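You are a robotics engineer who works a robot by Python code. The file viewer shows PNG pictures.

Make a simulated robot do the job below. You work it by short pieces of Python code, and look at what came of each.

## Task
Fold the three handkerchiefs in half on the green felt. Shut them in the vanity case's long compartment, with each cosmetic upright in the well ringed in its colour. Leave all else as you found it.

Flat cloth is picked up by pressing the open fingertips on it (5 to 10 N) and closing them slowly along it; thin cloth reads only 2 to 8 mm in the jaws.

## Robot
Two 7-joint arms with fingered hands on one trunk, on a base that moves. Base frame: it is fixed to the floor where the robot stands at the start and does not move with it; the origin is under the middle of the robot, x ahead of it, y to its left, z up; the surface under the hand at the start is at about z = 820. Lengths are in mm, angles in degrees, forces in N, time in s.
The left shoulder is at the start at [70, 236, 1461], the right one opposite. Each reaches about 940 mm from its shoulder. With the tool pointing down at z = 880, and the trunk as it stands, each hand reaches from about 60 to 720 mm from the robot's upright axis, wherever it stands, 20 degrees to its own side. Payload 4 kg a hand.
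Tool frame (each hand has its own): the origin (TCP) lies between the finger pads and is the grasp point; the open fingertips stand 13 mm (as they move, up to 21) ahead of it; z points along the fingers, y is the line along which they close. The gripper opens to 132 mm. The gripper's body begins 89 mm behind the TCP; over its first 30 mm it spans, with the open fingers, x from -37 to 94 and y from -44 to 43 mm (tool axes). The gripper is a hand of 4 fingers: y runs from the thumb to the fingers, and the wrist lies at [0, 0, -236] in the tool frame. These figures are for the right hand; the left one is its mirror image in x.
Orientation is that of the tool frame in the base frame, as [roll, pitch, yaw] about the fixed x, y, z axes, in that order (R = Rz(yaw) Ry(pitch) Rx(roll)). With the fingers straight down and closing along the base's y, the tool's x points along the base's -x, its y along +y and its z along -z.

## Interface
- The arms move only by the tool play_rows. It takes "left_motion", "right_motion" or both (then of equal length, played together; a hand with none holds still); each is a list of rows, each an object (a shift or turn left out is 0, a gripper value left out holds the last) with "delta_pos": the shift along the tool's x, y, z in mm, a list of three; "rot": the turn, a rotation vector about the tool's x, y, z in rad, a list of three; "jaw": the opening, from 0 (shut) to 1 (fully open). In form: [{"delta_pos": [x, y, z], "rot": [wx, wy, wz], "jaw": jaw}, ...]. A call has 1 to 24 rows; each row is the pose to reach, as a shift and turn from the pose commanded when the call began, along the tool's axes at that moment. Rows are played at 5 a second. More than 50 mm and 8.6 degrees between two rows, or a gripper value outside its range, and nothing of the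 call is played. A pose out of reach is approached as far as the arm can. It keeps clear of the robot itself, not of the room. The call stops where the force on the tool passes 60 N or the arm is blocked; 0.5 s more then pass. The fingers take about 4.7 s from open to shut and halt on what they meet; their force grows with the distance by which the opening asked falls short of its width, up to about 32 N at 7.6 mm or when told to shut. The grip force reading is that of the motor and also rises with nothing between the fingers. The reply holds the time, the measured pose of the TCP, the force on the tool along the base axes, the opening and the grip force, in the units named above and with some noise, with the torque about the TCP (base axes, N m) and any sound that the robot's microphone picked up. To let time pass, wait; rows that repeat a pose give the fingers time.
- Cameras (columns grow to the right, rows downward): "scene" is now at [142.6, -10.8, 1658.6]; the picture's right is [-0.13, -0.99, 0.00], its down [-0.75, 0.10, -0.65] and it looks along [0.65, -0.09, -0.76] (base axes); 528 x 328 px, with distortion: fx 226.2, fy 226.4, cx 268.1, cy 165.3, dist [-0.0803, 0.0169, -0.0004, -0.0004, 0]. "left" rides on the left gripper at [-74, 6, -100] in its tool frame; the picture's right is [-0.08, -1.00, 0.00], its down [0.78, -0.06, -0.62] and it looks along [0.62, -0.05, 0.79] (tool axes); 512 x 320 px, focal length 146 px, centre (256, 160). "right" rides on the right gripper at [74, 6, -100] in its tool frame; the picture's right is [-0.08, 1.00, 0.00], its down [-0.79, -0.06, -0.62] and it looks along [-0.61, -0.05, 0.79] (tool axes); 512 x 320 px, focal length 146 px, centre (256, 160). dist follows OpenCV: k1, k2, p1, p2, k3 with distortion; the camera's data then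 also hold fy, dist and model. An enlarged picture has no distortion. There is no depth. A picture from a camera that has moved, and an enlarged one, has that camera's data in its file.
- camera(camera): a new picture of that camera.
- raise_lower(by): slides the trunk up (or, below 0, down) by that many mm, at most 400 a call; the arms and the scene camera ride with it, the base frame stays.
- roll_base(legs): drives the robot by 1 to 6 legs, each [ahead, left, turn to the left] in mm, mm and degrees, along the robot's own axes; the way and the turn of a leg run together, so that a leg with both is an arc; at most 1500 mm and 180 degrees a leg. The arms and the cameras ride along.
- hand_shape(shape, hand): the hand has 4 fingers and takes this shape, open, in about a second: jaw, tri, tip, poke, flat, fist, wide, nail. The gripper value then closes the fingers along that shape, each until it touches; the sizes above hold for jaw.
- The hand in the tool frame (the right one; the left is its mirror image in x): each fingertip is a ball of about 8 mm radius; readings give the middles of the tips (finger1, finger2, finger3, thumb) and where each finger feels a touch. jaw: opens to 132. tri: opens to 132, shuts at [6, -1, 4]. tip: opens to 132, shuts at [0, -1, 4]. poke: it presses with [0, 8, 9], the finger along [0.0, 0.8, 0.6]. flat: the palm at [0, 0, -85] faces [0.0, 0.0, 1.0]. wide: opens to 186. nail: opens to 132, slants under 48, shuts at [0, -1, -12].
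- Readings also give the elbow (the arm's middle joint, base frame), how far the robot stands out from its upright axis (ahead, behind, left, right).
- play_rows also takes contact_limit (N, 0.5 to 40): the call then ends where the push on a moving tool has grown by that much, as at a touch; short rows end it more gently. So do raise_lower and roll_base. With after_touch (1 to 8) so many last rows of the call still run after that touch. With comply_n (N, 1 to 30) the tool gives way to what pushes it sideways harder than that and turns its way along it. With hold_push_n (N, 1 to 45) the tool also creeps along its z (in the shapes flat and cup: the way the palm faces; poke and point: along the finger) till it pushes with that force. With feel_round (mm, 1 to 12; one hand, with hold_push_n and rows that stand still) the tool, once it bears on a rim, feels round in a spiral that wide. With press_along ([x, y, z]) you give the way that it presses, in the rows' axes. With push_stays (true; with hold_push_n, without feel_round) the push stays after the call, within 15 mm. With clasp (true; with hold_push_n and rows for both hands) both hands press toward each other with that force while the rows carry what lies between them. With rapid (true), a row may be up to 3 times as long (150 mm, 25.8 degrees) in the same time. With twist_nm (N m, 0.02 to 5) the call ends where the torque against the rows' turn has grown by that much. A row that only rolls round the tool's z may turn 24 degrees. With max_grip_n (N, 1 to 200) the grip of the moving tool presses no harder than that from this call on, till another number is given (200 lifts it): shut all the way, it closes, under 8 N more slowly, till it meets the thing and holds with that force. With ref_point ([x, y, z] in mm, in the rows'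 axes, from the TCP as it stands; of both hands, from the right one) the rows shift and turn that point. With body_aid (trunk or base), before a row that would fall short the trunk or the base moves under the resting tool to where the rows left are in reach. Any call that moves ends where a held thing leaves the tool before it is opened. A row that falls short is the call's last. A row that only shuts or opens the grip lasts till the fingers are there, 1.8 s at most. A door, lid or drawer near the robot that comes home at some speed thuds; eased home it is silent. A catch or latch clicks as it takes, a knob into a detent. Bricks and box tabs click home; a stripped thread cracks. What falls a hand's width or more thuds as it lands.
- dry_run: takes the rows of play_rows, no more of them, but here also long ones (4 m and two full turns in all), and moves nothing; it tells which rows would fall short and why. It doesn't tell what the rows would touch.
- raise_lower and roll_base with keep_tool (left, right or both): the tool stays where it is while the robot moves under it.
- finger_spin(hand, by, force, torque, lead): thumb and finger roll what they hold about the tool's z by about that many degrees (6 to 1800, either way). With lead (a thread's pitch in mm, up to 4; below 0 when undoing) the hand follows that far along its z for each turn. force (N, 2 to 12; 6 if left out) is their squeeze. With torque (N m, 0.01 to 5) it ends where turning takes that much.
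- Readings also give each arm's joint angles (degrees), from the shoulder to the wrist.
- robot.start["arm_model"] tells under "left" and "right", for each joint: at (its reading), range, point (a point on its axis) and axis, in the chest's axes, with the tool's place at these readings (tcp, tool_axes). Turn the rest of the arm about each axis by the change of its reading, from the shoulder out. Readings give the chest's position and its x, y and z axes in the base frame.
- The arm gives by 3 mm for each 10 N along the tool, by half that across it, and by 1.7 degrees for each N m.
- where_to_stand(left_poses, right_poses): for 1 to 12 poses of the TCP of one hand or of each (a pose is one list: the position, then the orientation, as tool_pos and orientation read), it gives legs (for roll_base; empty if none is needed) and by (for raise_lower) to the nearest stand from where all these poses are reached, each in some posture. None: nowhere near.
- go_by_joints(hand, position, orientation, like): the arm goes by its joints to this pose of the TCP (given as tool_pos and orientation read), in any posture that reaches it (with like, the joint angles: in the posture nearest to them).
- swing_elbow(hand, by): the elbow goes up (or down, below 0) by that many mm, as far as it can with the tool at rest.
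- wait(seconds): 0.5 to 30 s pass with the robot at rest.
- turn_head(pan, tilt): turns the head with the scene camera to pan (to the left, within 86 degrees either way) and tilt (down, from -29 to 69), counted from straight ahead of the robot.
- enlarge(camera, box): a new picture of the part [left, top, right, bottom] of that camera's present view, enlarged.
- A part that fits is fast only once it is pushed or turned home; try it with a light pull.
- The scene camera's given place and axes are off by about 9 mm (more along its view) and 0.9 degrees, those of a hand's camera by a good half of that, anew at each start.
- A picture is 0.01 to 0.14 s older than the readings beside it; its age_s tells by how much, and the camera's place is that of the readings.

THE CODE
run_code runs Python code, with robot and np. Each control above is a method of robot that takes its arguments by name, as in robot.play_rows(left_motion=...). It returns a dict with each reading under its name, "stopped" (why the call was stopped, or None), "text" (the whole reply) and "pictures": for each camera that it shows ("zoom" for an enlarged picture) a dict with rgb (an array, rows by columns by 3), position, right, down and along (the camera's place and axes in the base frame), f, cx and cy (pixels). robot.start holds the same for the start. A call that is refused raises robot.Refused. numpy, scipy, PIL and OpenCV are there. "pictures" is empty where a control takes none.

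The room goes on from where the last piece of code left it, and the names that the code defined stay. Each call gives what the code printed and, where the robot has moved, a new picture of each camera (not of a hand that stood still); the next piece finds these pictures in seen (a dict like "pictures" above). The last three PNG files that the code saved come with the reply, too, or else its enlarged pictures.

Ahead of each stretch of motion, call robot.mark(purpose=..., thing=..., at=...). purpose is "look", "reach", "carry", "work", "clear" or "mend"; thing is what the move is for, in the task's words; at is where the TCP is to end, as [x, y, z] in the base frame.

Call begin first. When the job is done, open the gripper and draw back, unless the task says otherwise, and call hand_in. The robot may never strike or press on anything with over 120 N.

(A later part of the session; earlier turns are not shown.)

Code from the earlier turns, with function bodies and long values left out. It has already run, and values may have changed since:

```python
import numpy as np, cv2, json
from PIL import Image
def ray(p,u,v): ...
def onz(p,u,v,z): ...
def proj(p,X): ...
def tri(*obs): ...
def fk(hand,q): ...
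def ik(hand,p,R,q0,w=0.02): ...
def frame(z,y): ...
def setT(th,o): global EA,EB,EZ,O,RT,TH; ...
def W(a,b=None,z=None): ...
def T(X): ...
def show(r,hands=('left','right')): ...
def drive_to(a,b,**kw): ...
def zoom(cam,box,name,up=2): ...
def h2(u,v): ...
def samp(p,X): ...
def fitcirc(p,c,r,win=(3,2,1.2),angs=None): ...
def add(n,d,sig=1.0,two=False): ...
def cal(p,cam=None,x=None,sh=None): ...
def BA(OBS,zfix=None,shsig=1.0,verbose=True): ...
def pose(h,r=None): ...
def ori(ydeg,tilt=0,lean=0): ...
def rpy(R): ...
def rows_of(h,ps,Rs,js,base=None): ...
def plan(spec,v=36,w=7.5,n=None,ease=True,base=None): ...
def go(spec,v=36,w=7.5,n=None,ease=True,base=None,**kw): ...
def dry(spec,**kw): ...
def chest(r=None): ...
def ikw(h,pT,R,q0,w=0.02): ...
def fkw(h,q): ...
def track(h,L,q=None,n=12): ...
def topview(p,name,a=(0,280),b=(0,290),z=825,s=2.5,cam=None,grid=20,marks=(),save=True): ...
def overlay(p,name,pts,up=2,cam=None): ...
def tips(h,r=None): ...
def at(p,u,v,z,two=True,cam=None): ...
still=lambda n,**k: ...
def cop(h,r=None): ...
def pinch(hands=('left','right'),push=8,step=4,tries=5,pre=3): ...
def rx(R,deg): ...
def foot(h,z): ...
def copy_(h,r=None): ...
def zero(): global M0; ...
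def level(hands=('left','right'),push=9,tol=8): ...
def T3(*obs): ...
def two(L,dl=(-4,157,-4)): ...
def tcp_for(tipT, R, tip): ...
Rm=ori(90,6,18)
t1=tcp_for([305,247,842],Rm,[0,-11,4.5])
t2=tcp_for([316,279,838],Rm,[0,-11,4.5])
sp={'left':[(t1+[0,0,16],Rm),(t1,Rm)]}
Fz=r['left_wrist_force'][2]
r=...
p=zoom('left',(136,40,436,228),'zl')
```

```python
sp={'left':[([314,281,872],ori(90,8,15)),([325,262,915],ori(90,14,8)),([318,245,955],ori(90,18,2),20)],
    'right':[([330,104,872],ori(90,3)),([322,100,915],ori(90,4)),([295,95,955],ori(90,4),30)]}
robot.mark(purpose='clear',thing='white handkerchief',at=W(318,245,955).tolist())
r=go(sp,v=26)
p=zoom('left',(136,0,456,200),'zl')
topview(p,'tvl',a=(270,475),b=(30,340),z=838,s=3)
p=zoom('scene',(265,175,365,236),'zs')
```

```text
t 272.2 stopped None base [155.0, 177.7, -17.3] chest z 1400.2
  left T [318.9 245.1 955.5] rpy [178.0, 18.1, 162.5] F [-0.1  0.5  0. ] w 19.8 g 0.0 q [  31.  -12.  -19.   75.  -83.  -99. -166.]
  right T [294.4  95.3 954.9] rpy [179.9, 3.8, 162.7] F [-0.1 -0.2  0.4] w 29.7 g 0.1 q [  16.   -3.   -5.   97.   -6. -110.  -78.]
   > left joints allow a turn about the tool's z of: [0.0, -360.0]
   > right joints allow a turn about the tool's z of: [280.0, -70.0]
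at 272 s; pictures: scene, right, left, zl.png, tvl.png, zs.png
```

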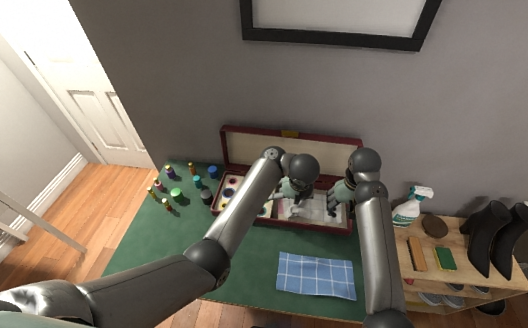

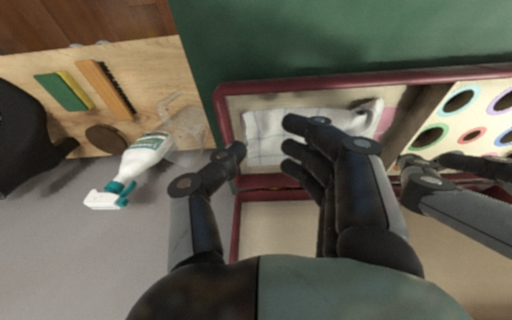

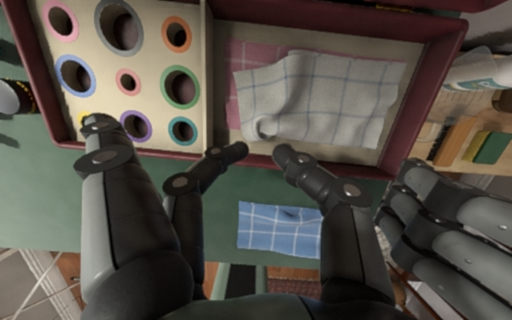

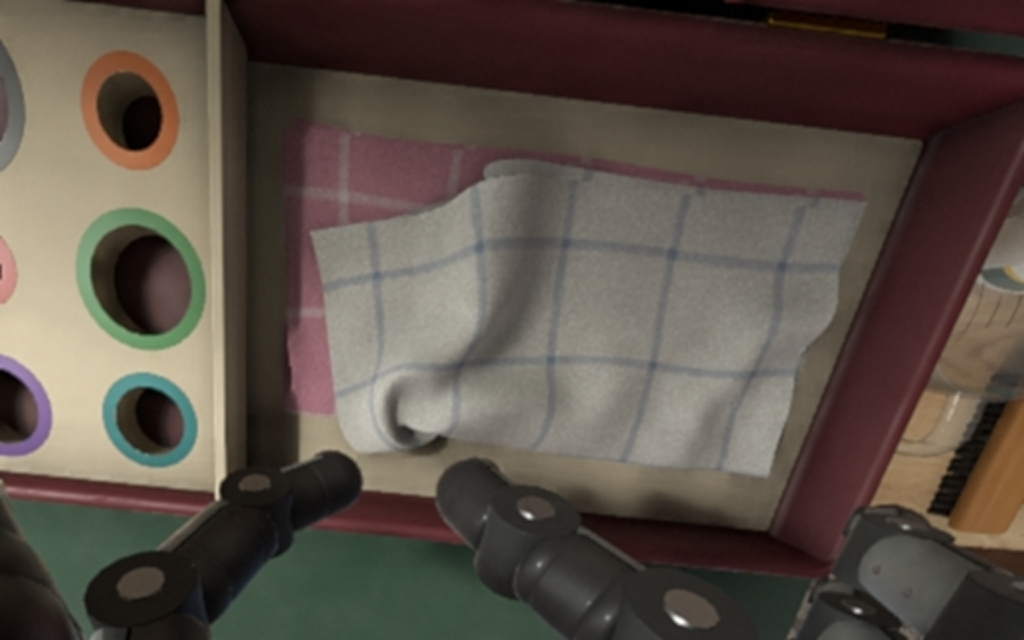

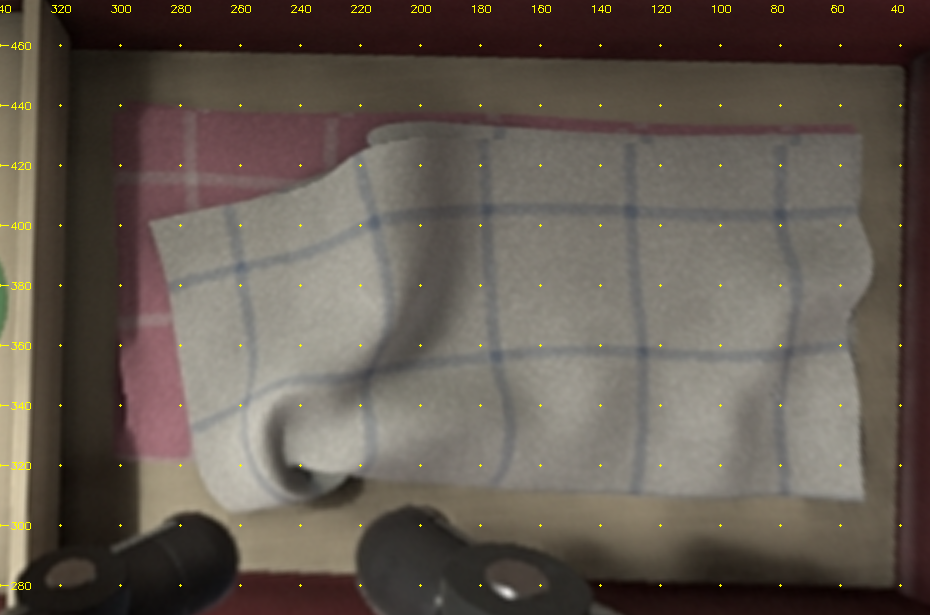

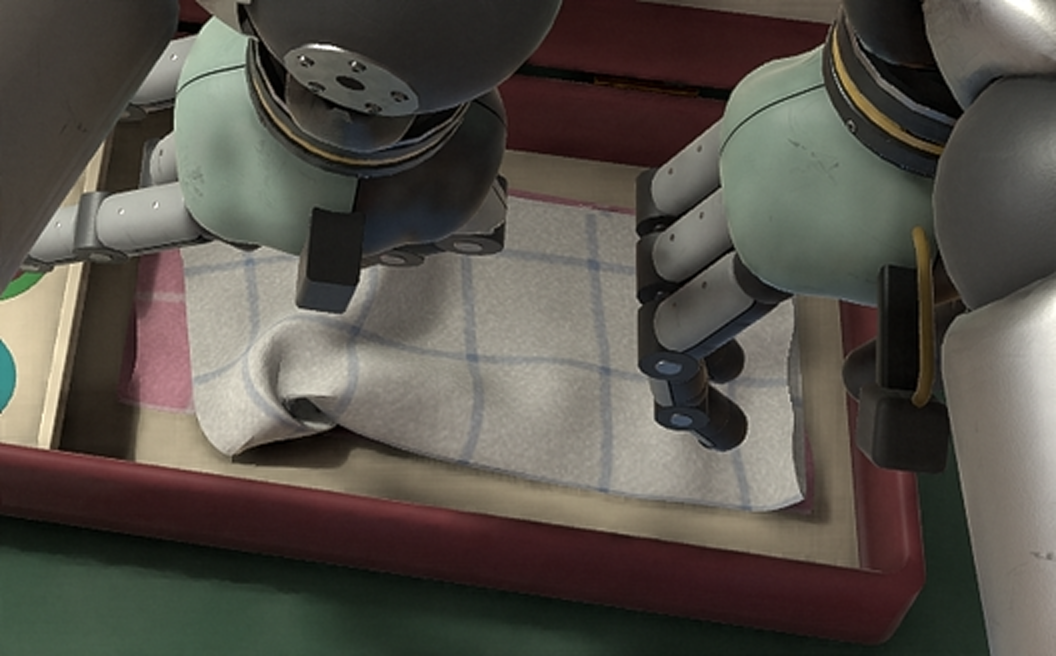

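```python
sp={'left':[([190,238,950],ori(90,9,0),30),([75,234,905],ori(90,1,0),32),([56,234,872],ori(90,0,0),32)],
    'right':[([180,84,950],ori(90,2),32),([78,78,908],ori(90,0),32),([58,78,876],ori(90,0),32)]}
dry(sp)
robot.mark(purpose='reach',thing='blue handkerchief',at=W(56,234,836).tolist())
r=go(sp,v=34)
print(T(tips('left')).round(1)); print(T(tips('right')).round(1))
p=zoom('left',(96,0,496,250),'zl')
topview(p,'tvl',a=(10,200),b=(10,310),z=825,s=3,marks=list(T(tips('left'))[[1,3]]))
p=zoom('right',(96,30,496,280),'zr')
topview(p,'tvr',a=(10,200),b=(10,310),z=825,s=3,marks=list(T(tips('right'))))
```

```text
10 rows
left hand would fall short: row 1, 2, 3, 4, 5, 6, 7, 8, 9, 10 (row 1: the arm would meet the robot's body; short by 14.0 mm and 1.0 degrees; another posture of the arm reaches the last pose; with body_aid the robot looks for a place from which the rows are in reach)
left fingertips at the last pose, as now bent (base frame): [[498.0, 141.0, 883.0], [452.0, 68.0, 867.0], [454.0, 155.0, 882.0], [441.0, 33.0, 869.0]]
right fingertips at the last pose, as now bent (base frame): [[389.0, -71.0, 870.0], [411.0, -78.0, 870.0], [433.0, -85.0, 870.0], [397.0, -123.0, 871.0]]
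t 272.9 stopped None base [155.0, 177.7, -17.3] chest z 1400.5
  left T [315.3 244.9 955.3] rpy [178.0, 18.1, 162.6] F [-0.1  0.5  0.1] w 20.9 g 0.1 q [  30.  -12.  -19.   75.  -83. -100. -166.]
  right T [281.7  94.  954.8] rpy [179.9, 3.8, 162.7] F [0.  0.2 0.2] w 29.7 g 0.0 q [  14.   -3.   -5.  100.   -6. -111.  -78.]
   > left hand out of reach, approached as far as the arm can: row 1 (row 1: the arm would meet the robot's body; short by 11.0 mm and 1.0 degrees)
   > left joints allow a turn about the tool's z of: [0.0, -360.0]
   > right joints allow a turn about the tool's z of: [280.0, -60.0]
[[333.  345.  976.6]
 [316.8 264.  950.7]
 [290.6 346.  961.3]
 [315.3 225.1 952.6]]
[[260.  116.9 948.4]
 [282.1 116.8 950.2]
 [305.5 117.  951.5]
 [282.   69.7 950.6]]
at 273 s; pictures: scene, right, left, tvl.png, zr.png, tvr.png
```

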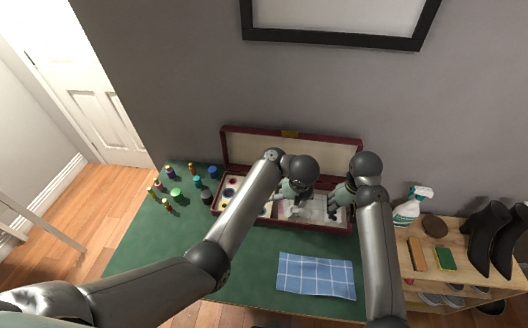

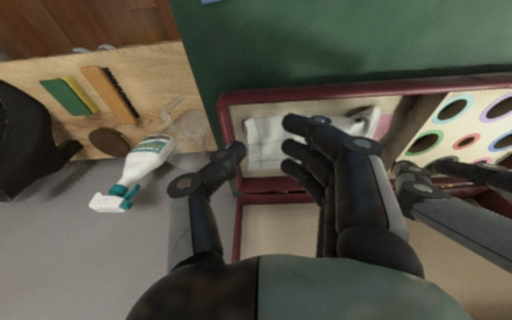

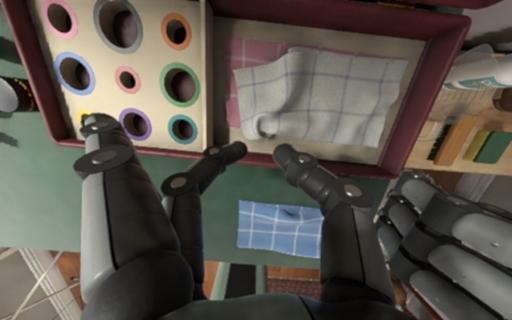

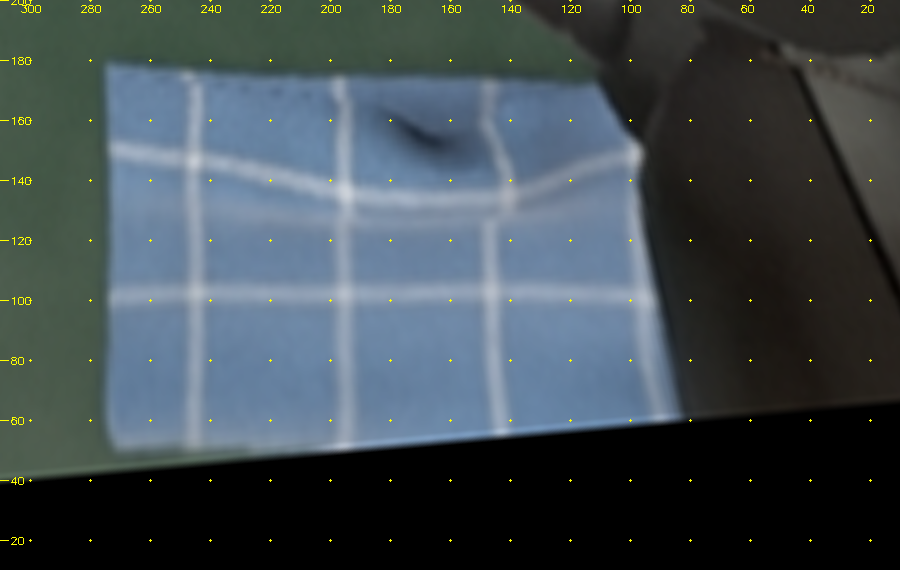

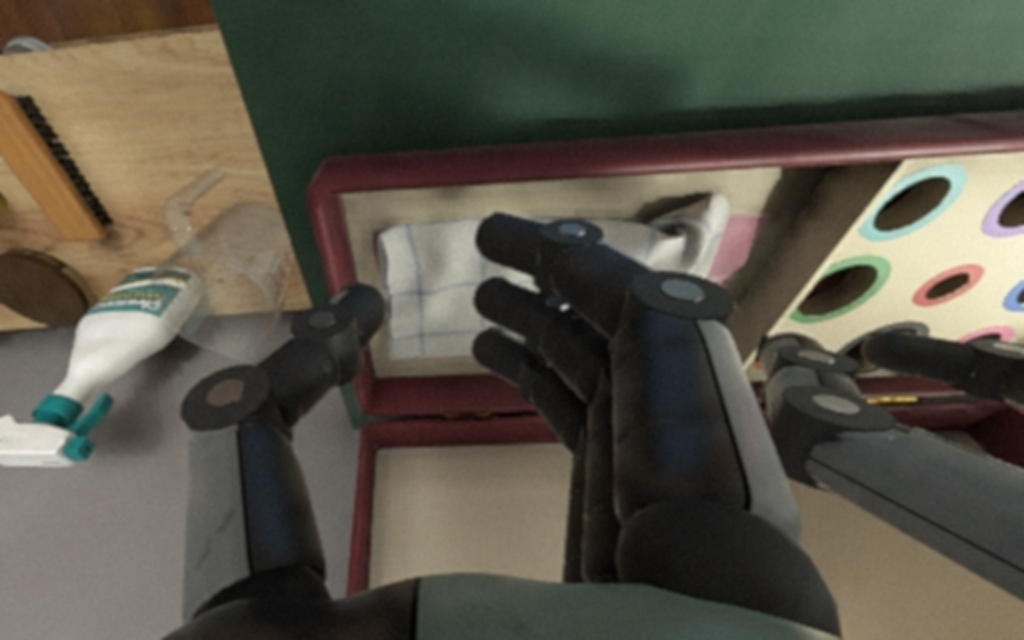

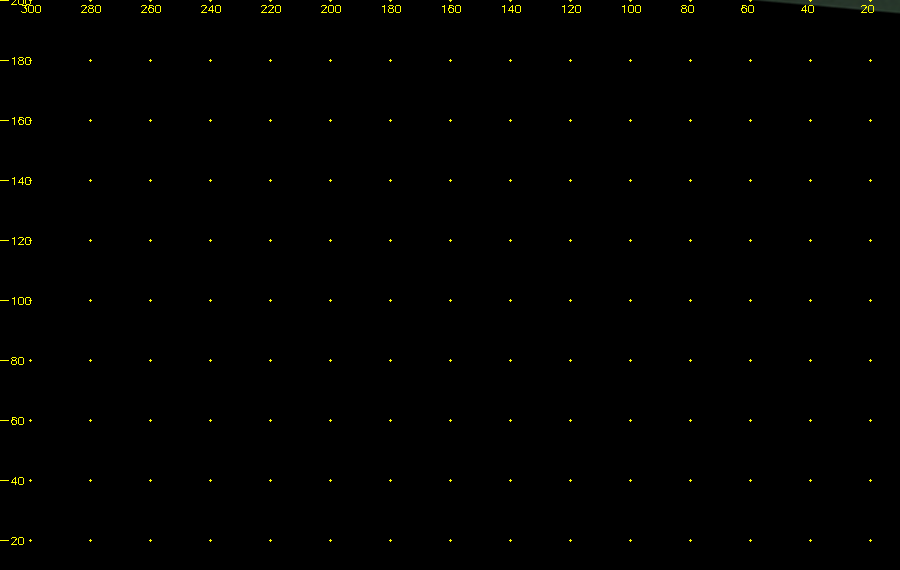

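```python
sp1={'left':[([305,256,960],ori(125,17,0)),([240,275,960],ori(185,10,0))],
     'right':[([190,82,950],ori(90,2,1),32),([70,78,900],ori(90,0,3),32)]}
dry(sp1)
dry({'left':[([305,256,960],ori(125,17,0)),([240,275,960],ori(185,10,0)),([120,250,930],ori(245,3,-2)),([56,234,872],ori(265,0,-3))]})
```

```text
15 rows
every row is in reach
left fingertips at the last pose, as now bent (base frame): [[541.0, 80.0, 954.0], [618.0, 40.0, 953.0], [532.0, 35.0, 954.0], [655.0, 32.0, 961.0]]
right fingertips at the last pose, as now bent (base frame): [[400.0, -75.0, 896.0], [422.0, -81.0, 896.0], [444.0, -88.0, 896.0], [408.0, -126.0, 895.0]]
27 rows
Traceback (most recent call last):
  File "code110", line 4, in <module>
    dry({'left':[([305,256,960],ori(125,17,0)),([240,275,960],ori(185,10,0)),([120,250,930],ori(245,3,-2)),([56,234,872],ori(265,0,-3))]})
    ~~~^^^^^^^^^^^^^^^^^^^^^^^^^^^^^^^^^^^^^^^^^^^^^^^^^^^^^^^^^^^^^^^^^^^^^^^^^^^^^^^^^^^^^^^^^^^^^^^^^^^^^^^^^^^^^^^^^^^^^^^^^^^^^^^^^^^
  File "code14", line 50, in dry
    m=plan(spec,**kw); print(len(next(iter(m.values()))),'rows'); print(robot.dry_run(**m)['text'])
                                                                        ~~~~~~~~~~~~~^^^^^
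Refused: the rows must be a list of 1 to 24 entries
at 273 s; pictures: scene
```

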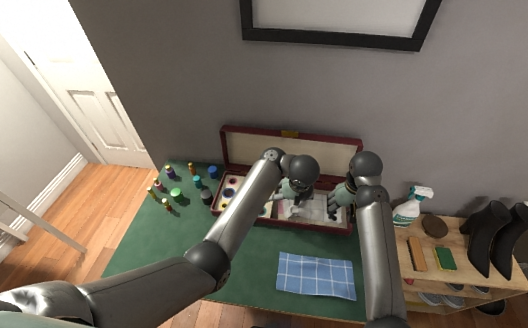

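```python
robot.mark(purpose='reach',thing='blue handkerchief',at=W(56,234,836).tolist())
r=go(sp1,v=34)
r=robot.hand_shape(shape='jaw',hand='left'); show(r,['left'])
sp2={'left':[([150,262,940],ori(235,4,-1),80),([64,236,895],ori(270,0,-3),34)]}
dry(sp2)
```

```text
t 276.7 stopped None base [155.0, 177.7, -17.3] chest z 1400.5
  left T [240.1 276.1 960.4] rpy [-170.3, -0.7, -102.6] F [-0.1  0.3  0.1] w 20.9 g 0.1 q [  12.   -7.  -25.  101.  -19. -107. -131.]
  right T [ 71.3  77.4 899.8] rpy [177.1, 0.1, 162.8] F [-0.3  0.3  0.4] w 31.2 g 0.0 q [ -21.   -4.   -2.  127.   -7. -106.  -83.]
   > left joints allow a turn about the tool's z of: [10.0, -350.0]
   > right joints allow a turn about the tool's z of: [280.0, -50.0]
t 277.6 stopped None base [155.0, 177.7, -17.3] chest z 1400.5
  left T [239.7 275.7 960.8] rpy [-170.3, -0.7, -102.6] F [-0.1  0.4  0. ] w 131.8 g 0.0 q [  12.   -7.  -26.  101.  -19. -107. -131.]
15 rows
every row is in reach
left fingertips at the last pose, as now bent (base frame): [[412.0, -17.0, 894.0], [435.0, -20.0, 893.0], [456.0, -30.0, 894.0], [477.0, 117.0, 886.0]]
at 278 s; pictures: scene, right, left
```

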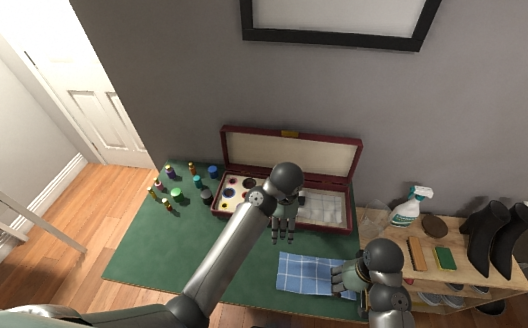

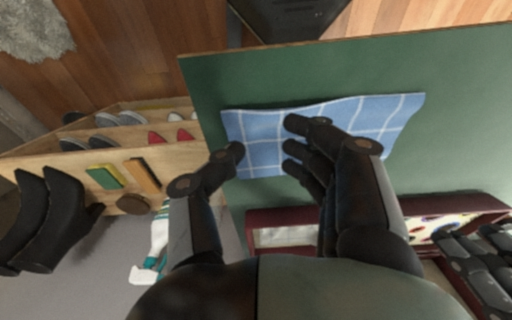

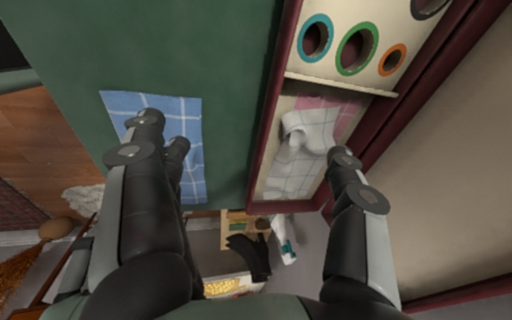

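```python
r=go(sp2,n=18)
print(T(tips('left')).round(1)); print(T(tips('right')).round(1))
p=zoom('left',(56,40,456,220),'zl')
topview(p,'tvl',a=(10,130),b=(10,310),z=825,s=3,marks=list(T(tips('left'))))
p=zoom('right',(96,40,496,220),'zr')
im=topview(p,'tvr',a=(10,130),b=(10,310),z=825,s=3,marks=list(T(tips('right'))))
Image.fromarray(np.vstack([np.array(Image.open('tvl.png')),im])).save('tv.png')
```

```text
t 281.7 stopped None base [155.0, 177.7, -17.3] chest z 1401.0
  left T [ 64.5 235.3 895.2] rpy [176.7, -0.2, -16.8] F [ 0.2  0.3 -0.1] w 36.3 g 5.4 q [  -2.    4.  -49.  112.   13. -105.  -53.]
   > left joints allow a turn about the tool's z of: [140.0, -250.0]
[[ 41.9 209.4 892.2]
 [ 63.8 209.3 891.4]
 [ 87.  209.5 891.8]
 [ 63.8 260.1 891.2]]
[[ 48.9 102.3 896.8]
 [ 71.2 101.8 896. ]
 [ 94.3 102.5 896.3]
 [ 70.6  53.  894.6]]
at 282 s; pictures: scene, left, zr.png, tvr.png, tv.png
```

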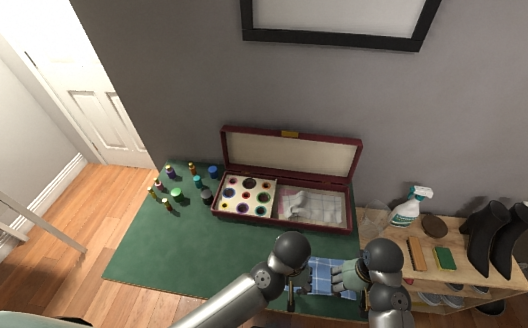

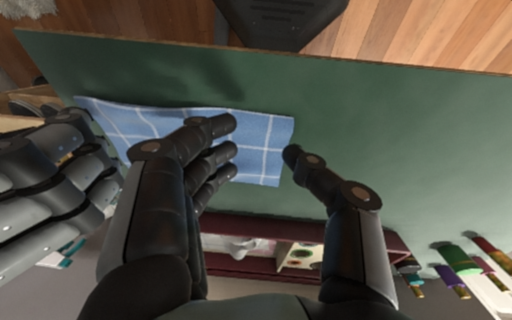

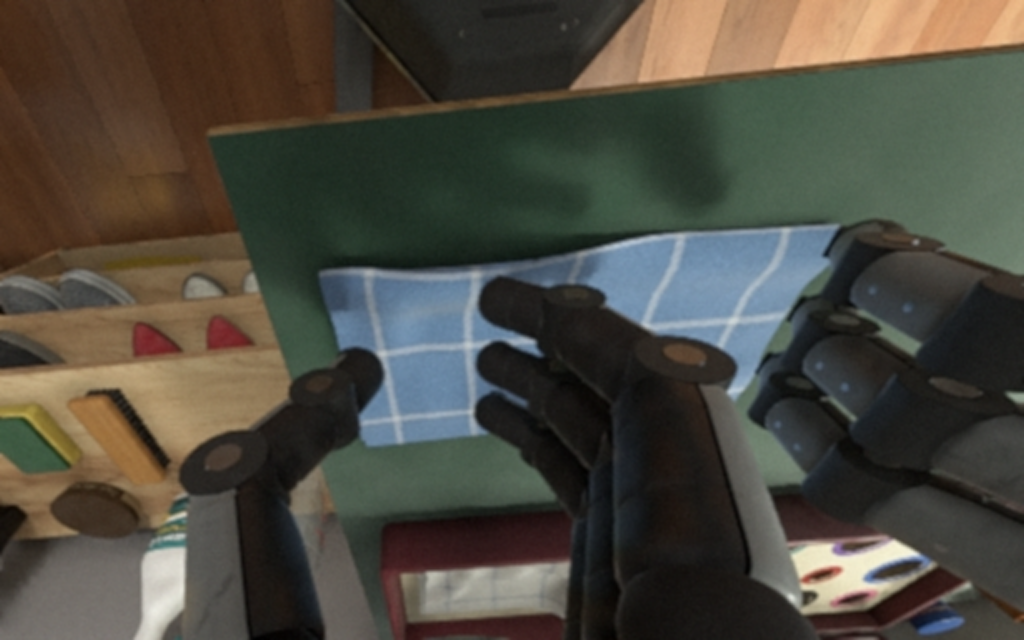

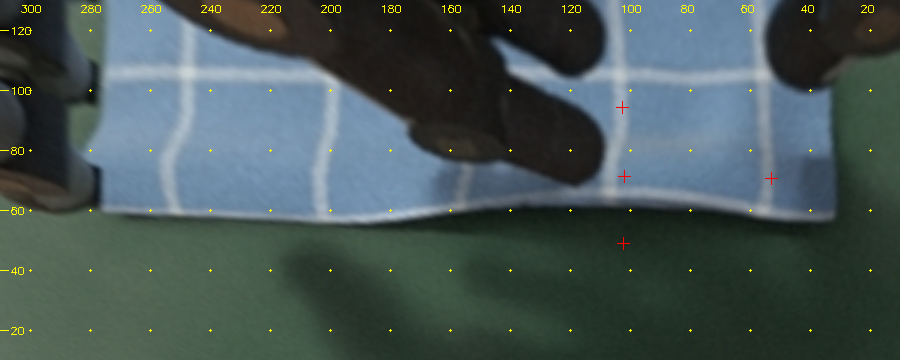

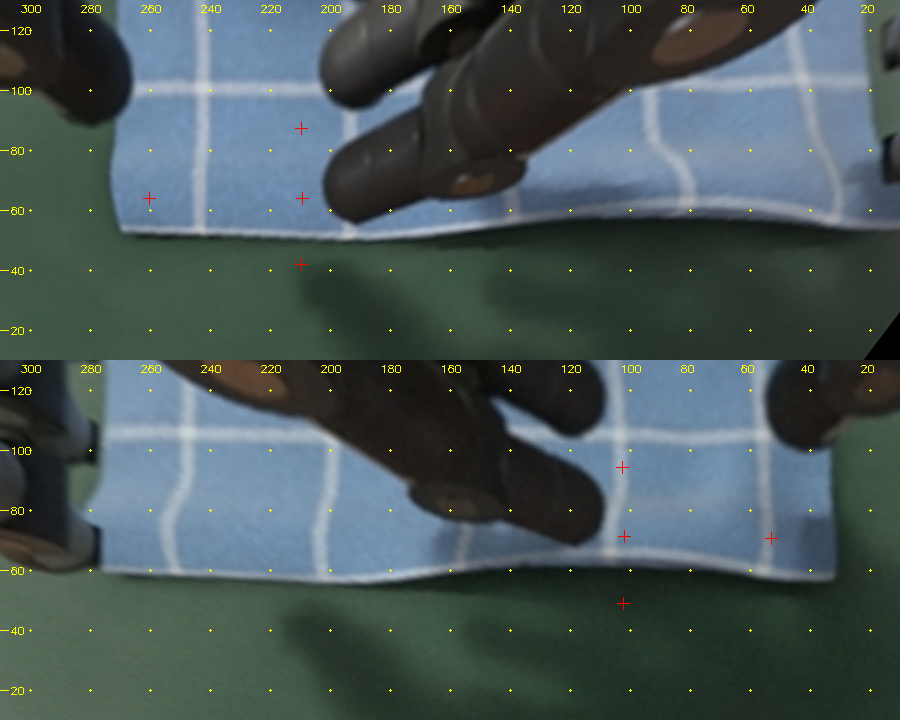

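```python
sp={'left':[([58,228,862],ori(270,0,-3),32),([58,228,840],ori(270,0,-3),32)],'right':[([62,76,866],ori(90,0,3),32),([62,76,844],ori(90,0,3),32)]}
r=go(sp,v=16); zero()
robot.mark(purpose='work',thing='blue handkerchief',at=W(58,228,834).tolist())
r=robot.play_rows(left_motion=still(6),right_motion=still(6),hold_push_n=9); show(r)
print(copy_('left'),copy_('right'))
print(T(tips('left')).round(1)); print(T(tips('right')).round(1))
zoom('left',(156,80,376,218),'zl'); zoom('right',(156,80,376,218),'zr')
```

```text
t 283.2 stopped None base [155.0, 177.7, -17.3] chest z 1401.0
  left T [ 57.4 228.5 839.7] rpy [177.3, 0.1, -16.8] F [0.  0.2 0. ] w 31.2 g 0.0 q [ -3.   3. -49. 104.  12. -97. -52.]
  right T [ 61.4  75.7 844.2] rpy [177.1, 0.1, 162.8] F [-0.1  0.1  0.3] w 31.2 g 0.1 q [-23.  -3.  -2. 120.  -8. -96. -82.]
   > left joints allow a turn about the tool's z of: [160.0, -270.0]
   > right joints allow a turn about the tool's z of: [300.0, -60.0]
t 284.6 stopped None base [154.9, 177.7, -17.3] chest z 1401.1
  left T [ 57.  227.7 837.5] rpy [177.4, 0.1, -17.3] F [-0.1  1.6 10. ] w 31.9 g 0.0 q [ -3.   3. -49. 103.  12. -97. -53.]
  right T [ 61.3  75.9 839.8] rpy [177.5, 0.2, 162.7] F [-2.2 -0.5  8.4] w 31.9 g 0.1 q [-23.  -2.  -2. 119.  -8. -96. -81.]
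   > left joints allow a turn about the tool's z of: [160.0, -270.0]
   > right joints allow a turn about the tool's z of: [300.0, -60.0]
(-25.6, 10.0) (-26.2, 8.1)
[[ 34.3 203.1 834.3]
 [ 57.1 203.2 832.7]
 [ 79.4 203.2 833.3]
 [ 56.9 253.6 833.4]]
[[ 39.1 100.6 836.3]
 [ 61.4 100.2 835.6]
 [ 84.5 100.7 835.9]
 [ 60.7  51.8 835.7]]
at 285 s; pictures: scene, right, left, zl.png, zr.png
```

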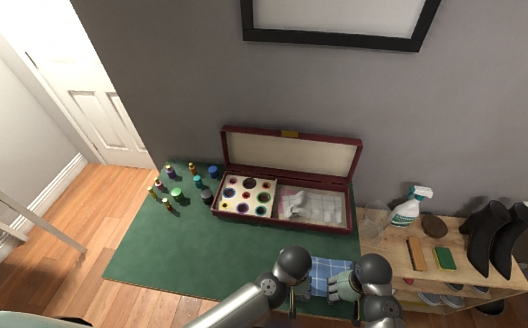

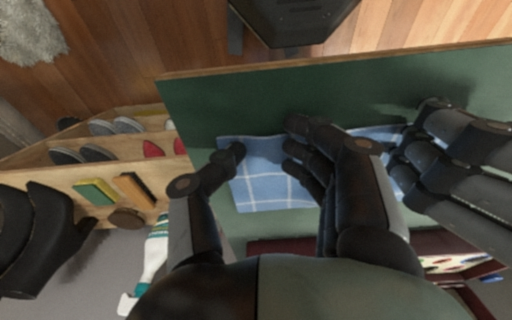

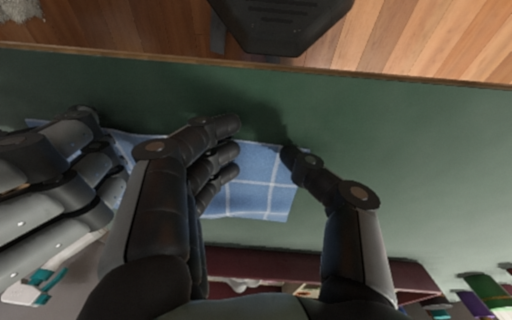

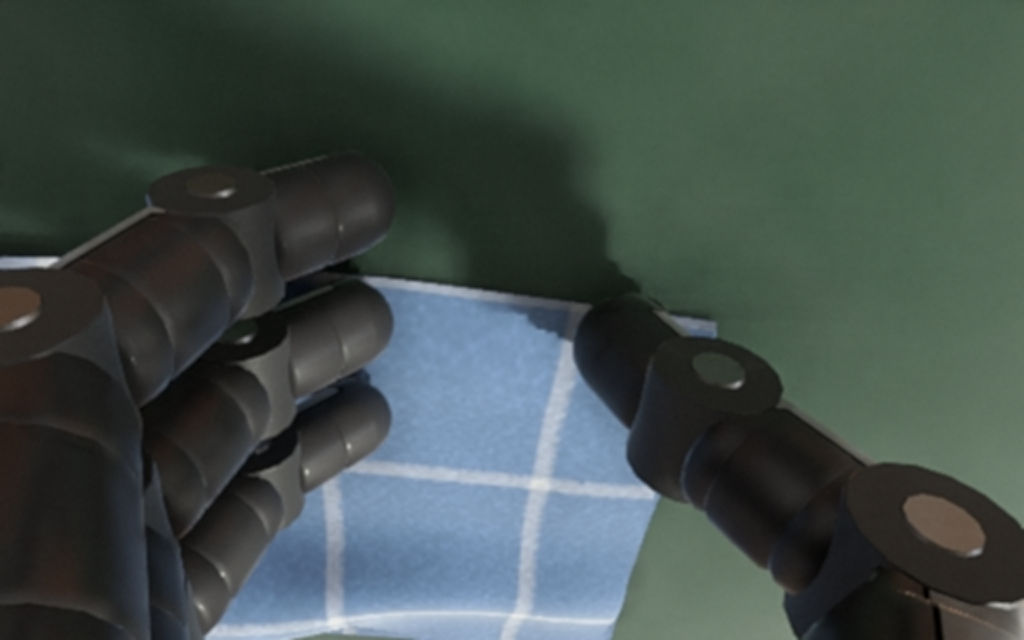

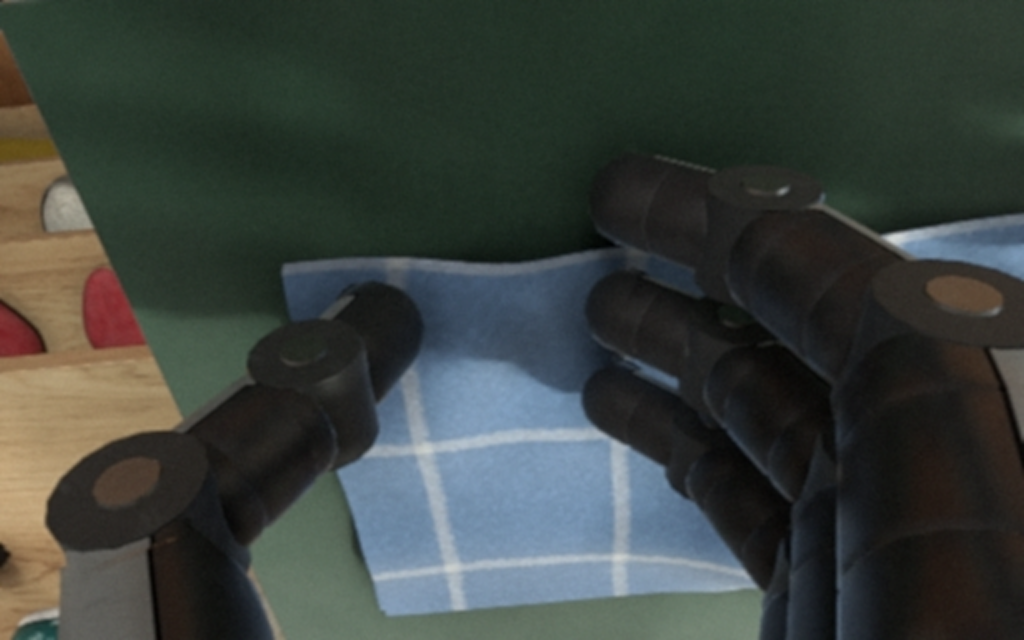

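```python
rows=[{'rot':[np.radians(a),0,0]} for a in (1,2,2,2,2)]
r=robot.play_rows(left_motion=rows,right_motion=rows,hold_push_n=9.5); show(r)
print(copy_('left'),copy_('right'))
print(T(tips('left')).round(1)); print(T(tips('right')).round(1))
p=zoom('left',(156,80,376,218),'zl'); overlay(p,'zl',foot('left',824))
```

```text
t 286.1 stopped None base [155.0, 177.7, -17.3] chest z 1401.1
  left T [ 57.3 226.8 837.1] rpy [179.1, 0.1, -17.3] F [-0.6  0.6 10.8] w 31.2 g 0.2 q [ -2.   3. -51. 102.  12. -98. -51.]
  right T [ 61.3  77.2 839.3] rpy [179.2, 0.2, 163.2] F [-0.6  1.6  8.5] w 32.6 g 0.0 q [-23.   1.  -6. 119.  -7. -96. -78.]
   > left joints allow a turn about the tool's z of: [170.0, -270.0]
   > right joints allow a turn about the tool's z of: [290.0, -100.0]
(-13.9, 10.8) (-22.5, 8.2)
[[ 34.6 202.3 833.1]
 [ 57.4 202.5 831.6]
 [ 80.4 203.4 832.4]
 [ 57.  253.3 832.3]]
[[ 38.9 101.6 835.1]
 [ 61.2 101.3 834.3]
 [ 84.3 102.1 834.6]
 [ 61.   52.9 836. ]]
at 286 s; pictures: scene, zl.png
```

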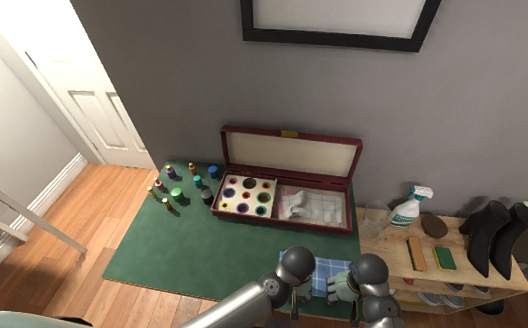

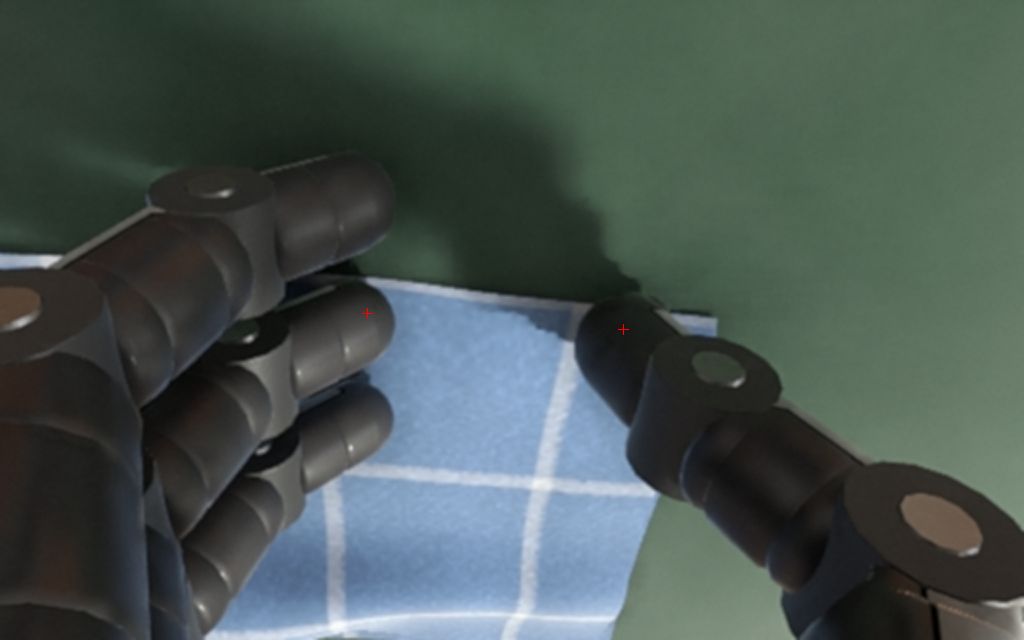

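```python
def cl(a): return [{'rot':[np.radians(a),0,0]}]+[{'rot':[np.radians(a),0,0],'delta_pos':[0,s,0.2],'jaw':0} for s in (2,4,6,8,10,12,12,12,12)]
r=robot.play_rows(left_motion=cl(0.6),right_motion=cl(1.6),max_grip_n=9); show(r)
print(copy_('left'),copy_('right'))
print(np.round(r['left_fingertips'],1),np.round(r['right_fingertips'],1))
zoom('left',(156,80,376,218),'zl'); zoom('right',(156,80,376,218),'zr'); zoom('scene',(265,235,385,310),'zs')
```

```text
t 288.6 stopped None base [155.0, 177.8, -17.3] chest z 1400.9
  left T [ 57.6 215.2 835.9] rpy [179.6, 0.0, -17.4] F [-0.7  1.8  6.9] w 13.6 g 8.8 q [  0.   2. -53. 100.  12. -98. -49.]
  right T [ 61.4  90.4 839.1] rpy [-179.5, 0.3, 163.3] F [-0.1  5.2  7.8] w 9.0 g 9.0 q [-22.   4. -11. 118.  -7. -96. -72.]
   > left joints allow a turn about the tool's z of: [160.0, -260.0]
   > right joints allow a turn about the tool's z of: [290.0, -120.0]
(-12.5, 6.9) (-3.8, 7.5)
[[-23.   -2.9   2.7]
 [  0.1   0.9   3. ]
 [ 23.1   6.1   4.4]
 [ -0.3 -23.8   2.1]] [[ 23.1  -1.3   3.5]
 [  0.3   8.1   5. ]
 [-23.2   5.6   3.9]
 [  0.2 -19.1   2.9]]
at 289 s; pictures: scene, right, left, zl.png, zr.png, zs.png
```

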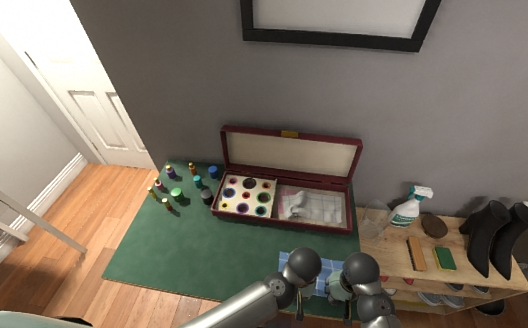

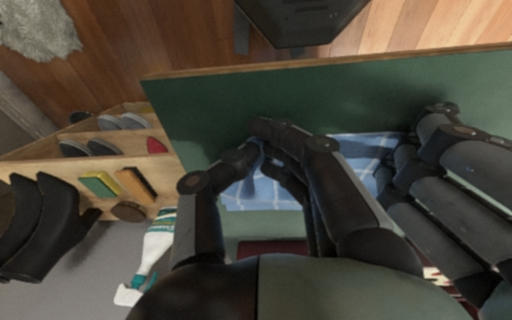

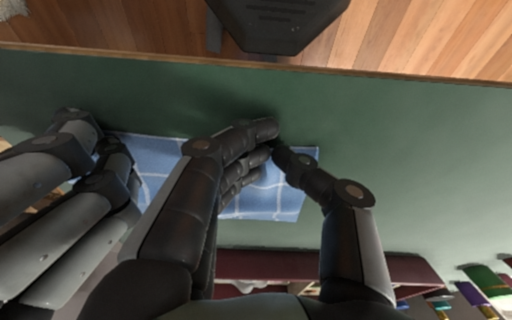

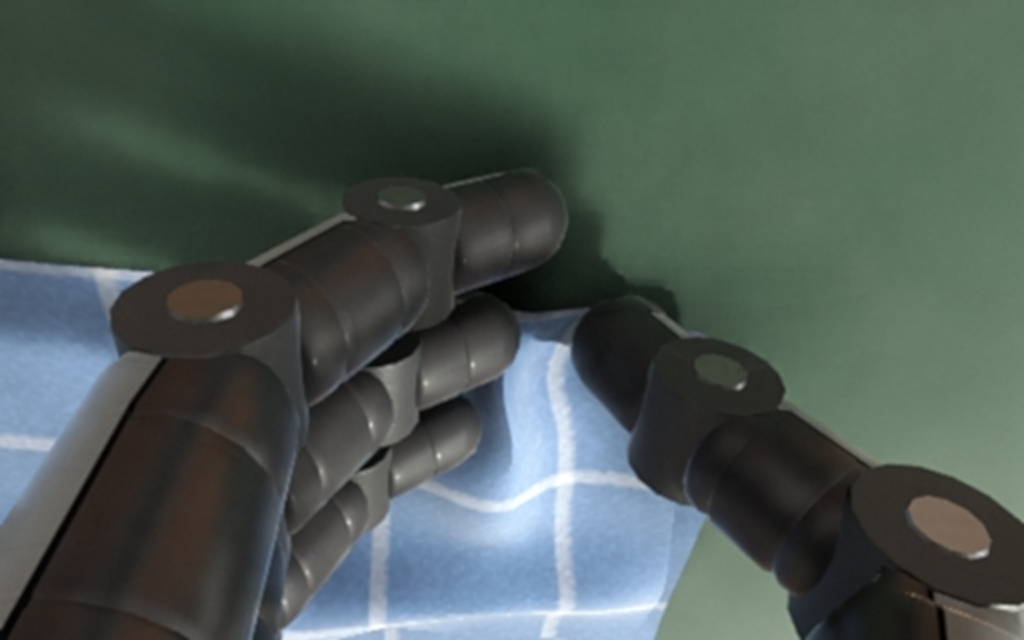

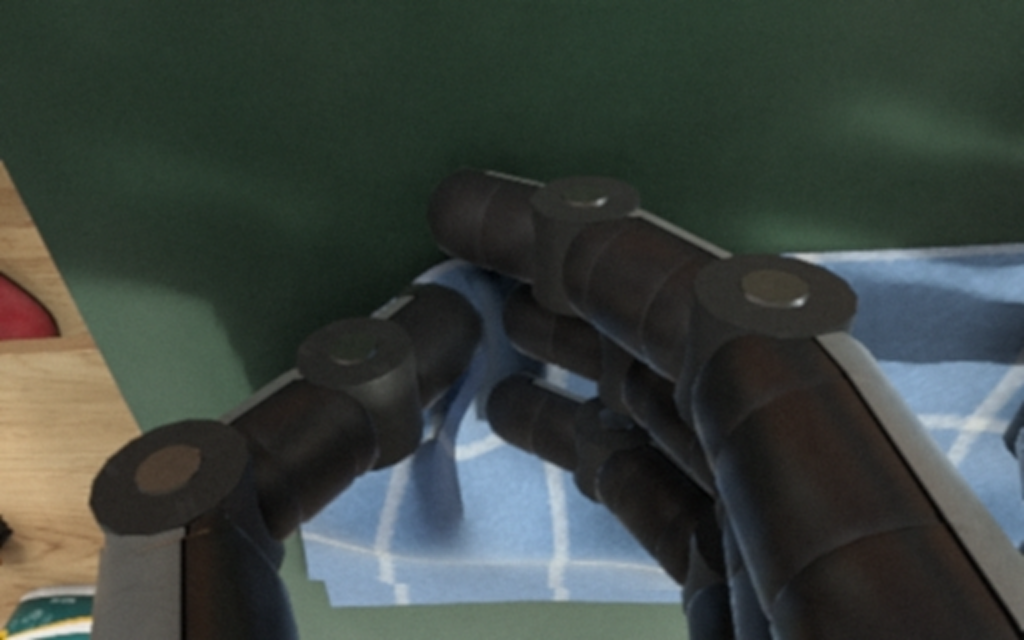

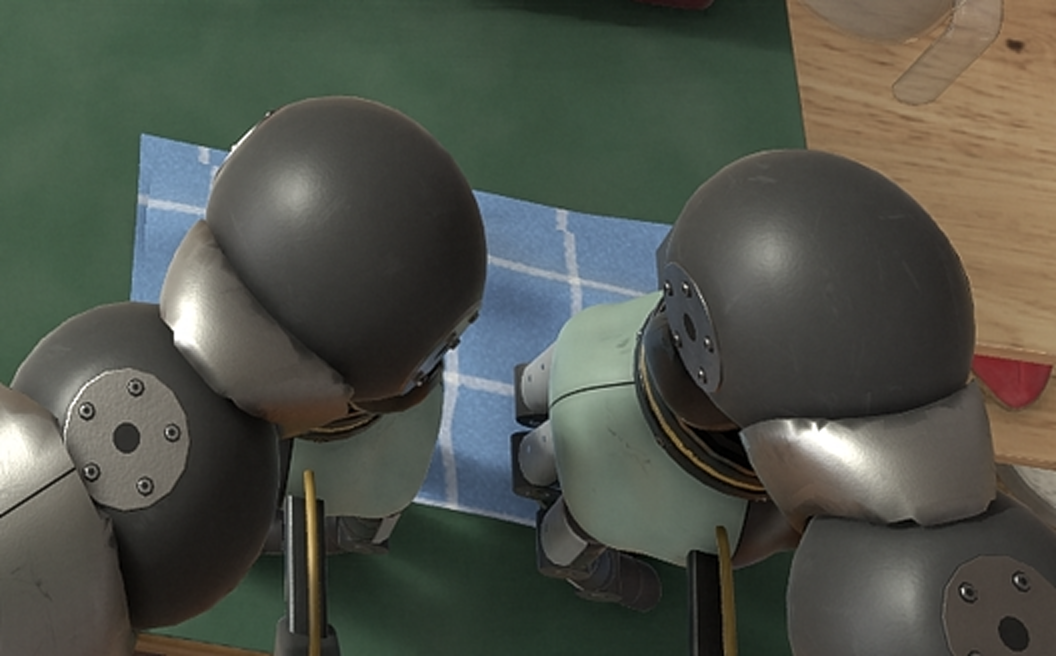

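```python
r=robot.play_rows(left_motion=[{'delta_pos':[0,s,0],'jaw':0} for s in (2,4,4,4,4)],max_grip_n=15); show(r)
print(copy_('left'),copy_('right'))
print(np.round(r['left_fingertips'],1),np.round(r['right_fingertips'],1))
zoom('left',(196,100,336,188),'zl'); zoom('right',(196,100,336,188),'zr')
```

```text
t 290.3 stopped None base [155.0, 177.7, -17.3] chest z 1401.0
  left T [ 57.1 210.5 835.3] rpy [179.4, -0.1, -17.5] F [ 0.5 -2.2  5.2] w 4.0 g 15.2 q [  0.   2. -53. 100.  12. -98. -49.]
  right T [ 61.4  90.8 838.7] rpy [-179.5, 0.2, 163.3] F [-0.8  5.1  8.4] w 4.2 g 8.6 q [-22.   4. -11. 118.  -7. -96. -72.]
   > left joints allow a turn about the tool's z of: [160.0, -260.0]
(0.2, 5.2) (4.2, 8.1)
[[-22.4  -8.4   2.1]
 [ -0.1  -2.5   3.7]
 [ 22.7   0.4   4.7]
 [  0.3 -14.7   1.3]] [[ 23.1  -4.8   3.1]
 [ -0.1   5.8   4.6]
 [-23.2   1.8   4.2]
 [ -0.3 -10.7   0.5]]
at 290 s; pictures: scene, left, zl.png, zr.png
```

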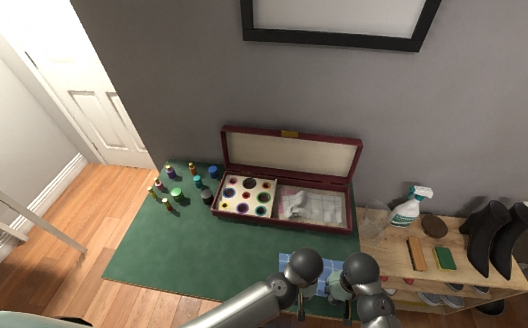

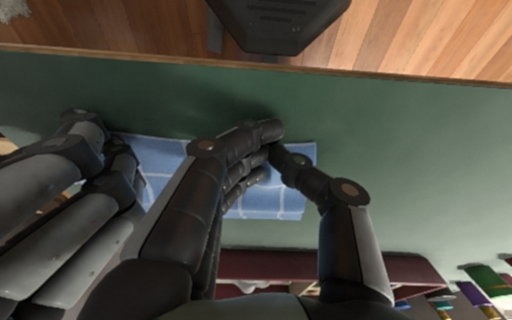

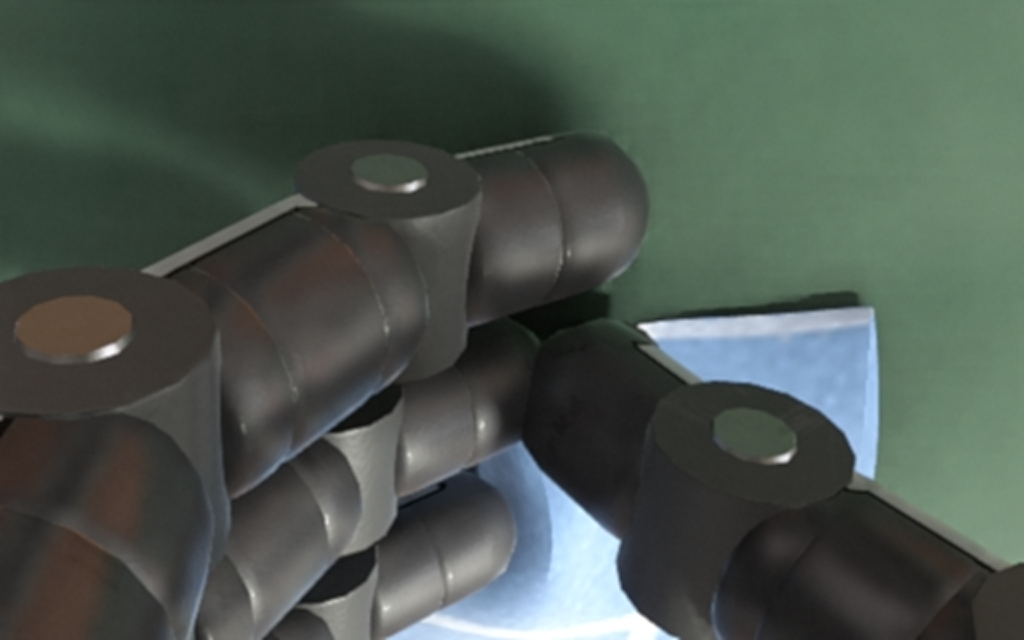

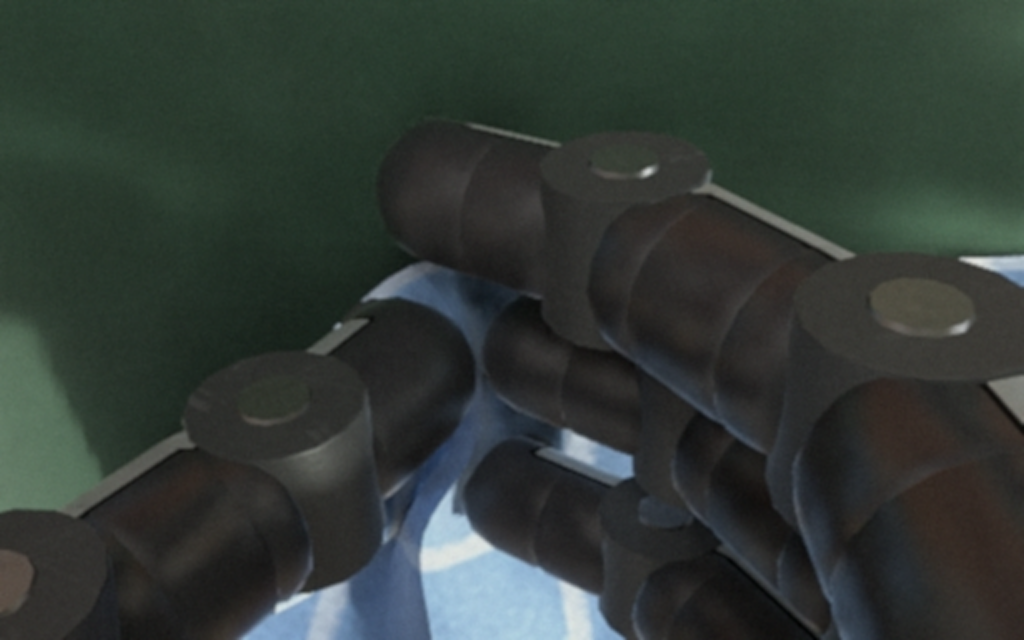

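```python
robot.mark(purpose='carry',thing='blue handkerchief',at=W(57,210,850).tolist())
r=robot.play_rows(left_motion=[{'delta_pos':[0,0,-s]} for s in (4,10,16)]); show(r)
print(np.round(r['left_fingertips'],1),np.round(r['right_fingertips'],1))
zoom('left',(176,80,356,193),'zl'); zoom('right',(300,80,480,193),'zr'); zoom('scene',(265,245,345,300),'zs')
```

```text
t 291.7 stopped stopped in row 3 (left hand): the held thing left the tool; the commanded pose is now the measured one base [155.0, 177.7, -17.3] chest z 1400.9
  left T [ 58.1 211.5 848.7] rpy [179.7, 0.2, -17.3] F [-0.1  0.3 -0.1] w 0.0 g 1.3 q [   1.    2.  -53.  102.   12. -100.  -49.]
  right T [ 61.5  90.3 839.4] rpy [-179.6, 0.1, 163.3] F [-0.5  1.3  3.7] w 2.9 g 8.7 q [-22.   4. -11. 119.  -7. -96. -72.]
   > left joints allow a turn about the tool's z of: [150.0, -260.0]
   > stopped in row 3 (left hand): the held thing left the tool; the commanded pose is now the measured one
[[-22.9   3.9   5.1]
 [ -0.3   5.5   5.9]
 [ 23.2   4.4   5.3]
 [ -0.4 -10.7   4.3]] [[ 23.1  -4.8   3.1]
 [  0.3   5.    4.9]
 [-22.6  -0.7   3.7]
 [ -0.3 -10.7   0.5]]
at 292 s; pictures: scene, left, zl.png, zr.png, zs.png
```

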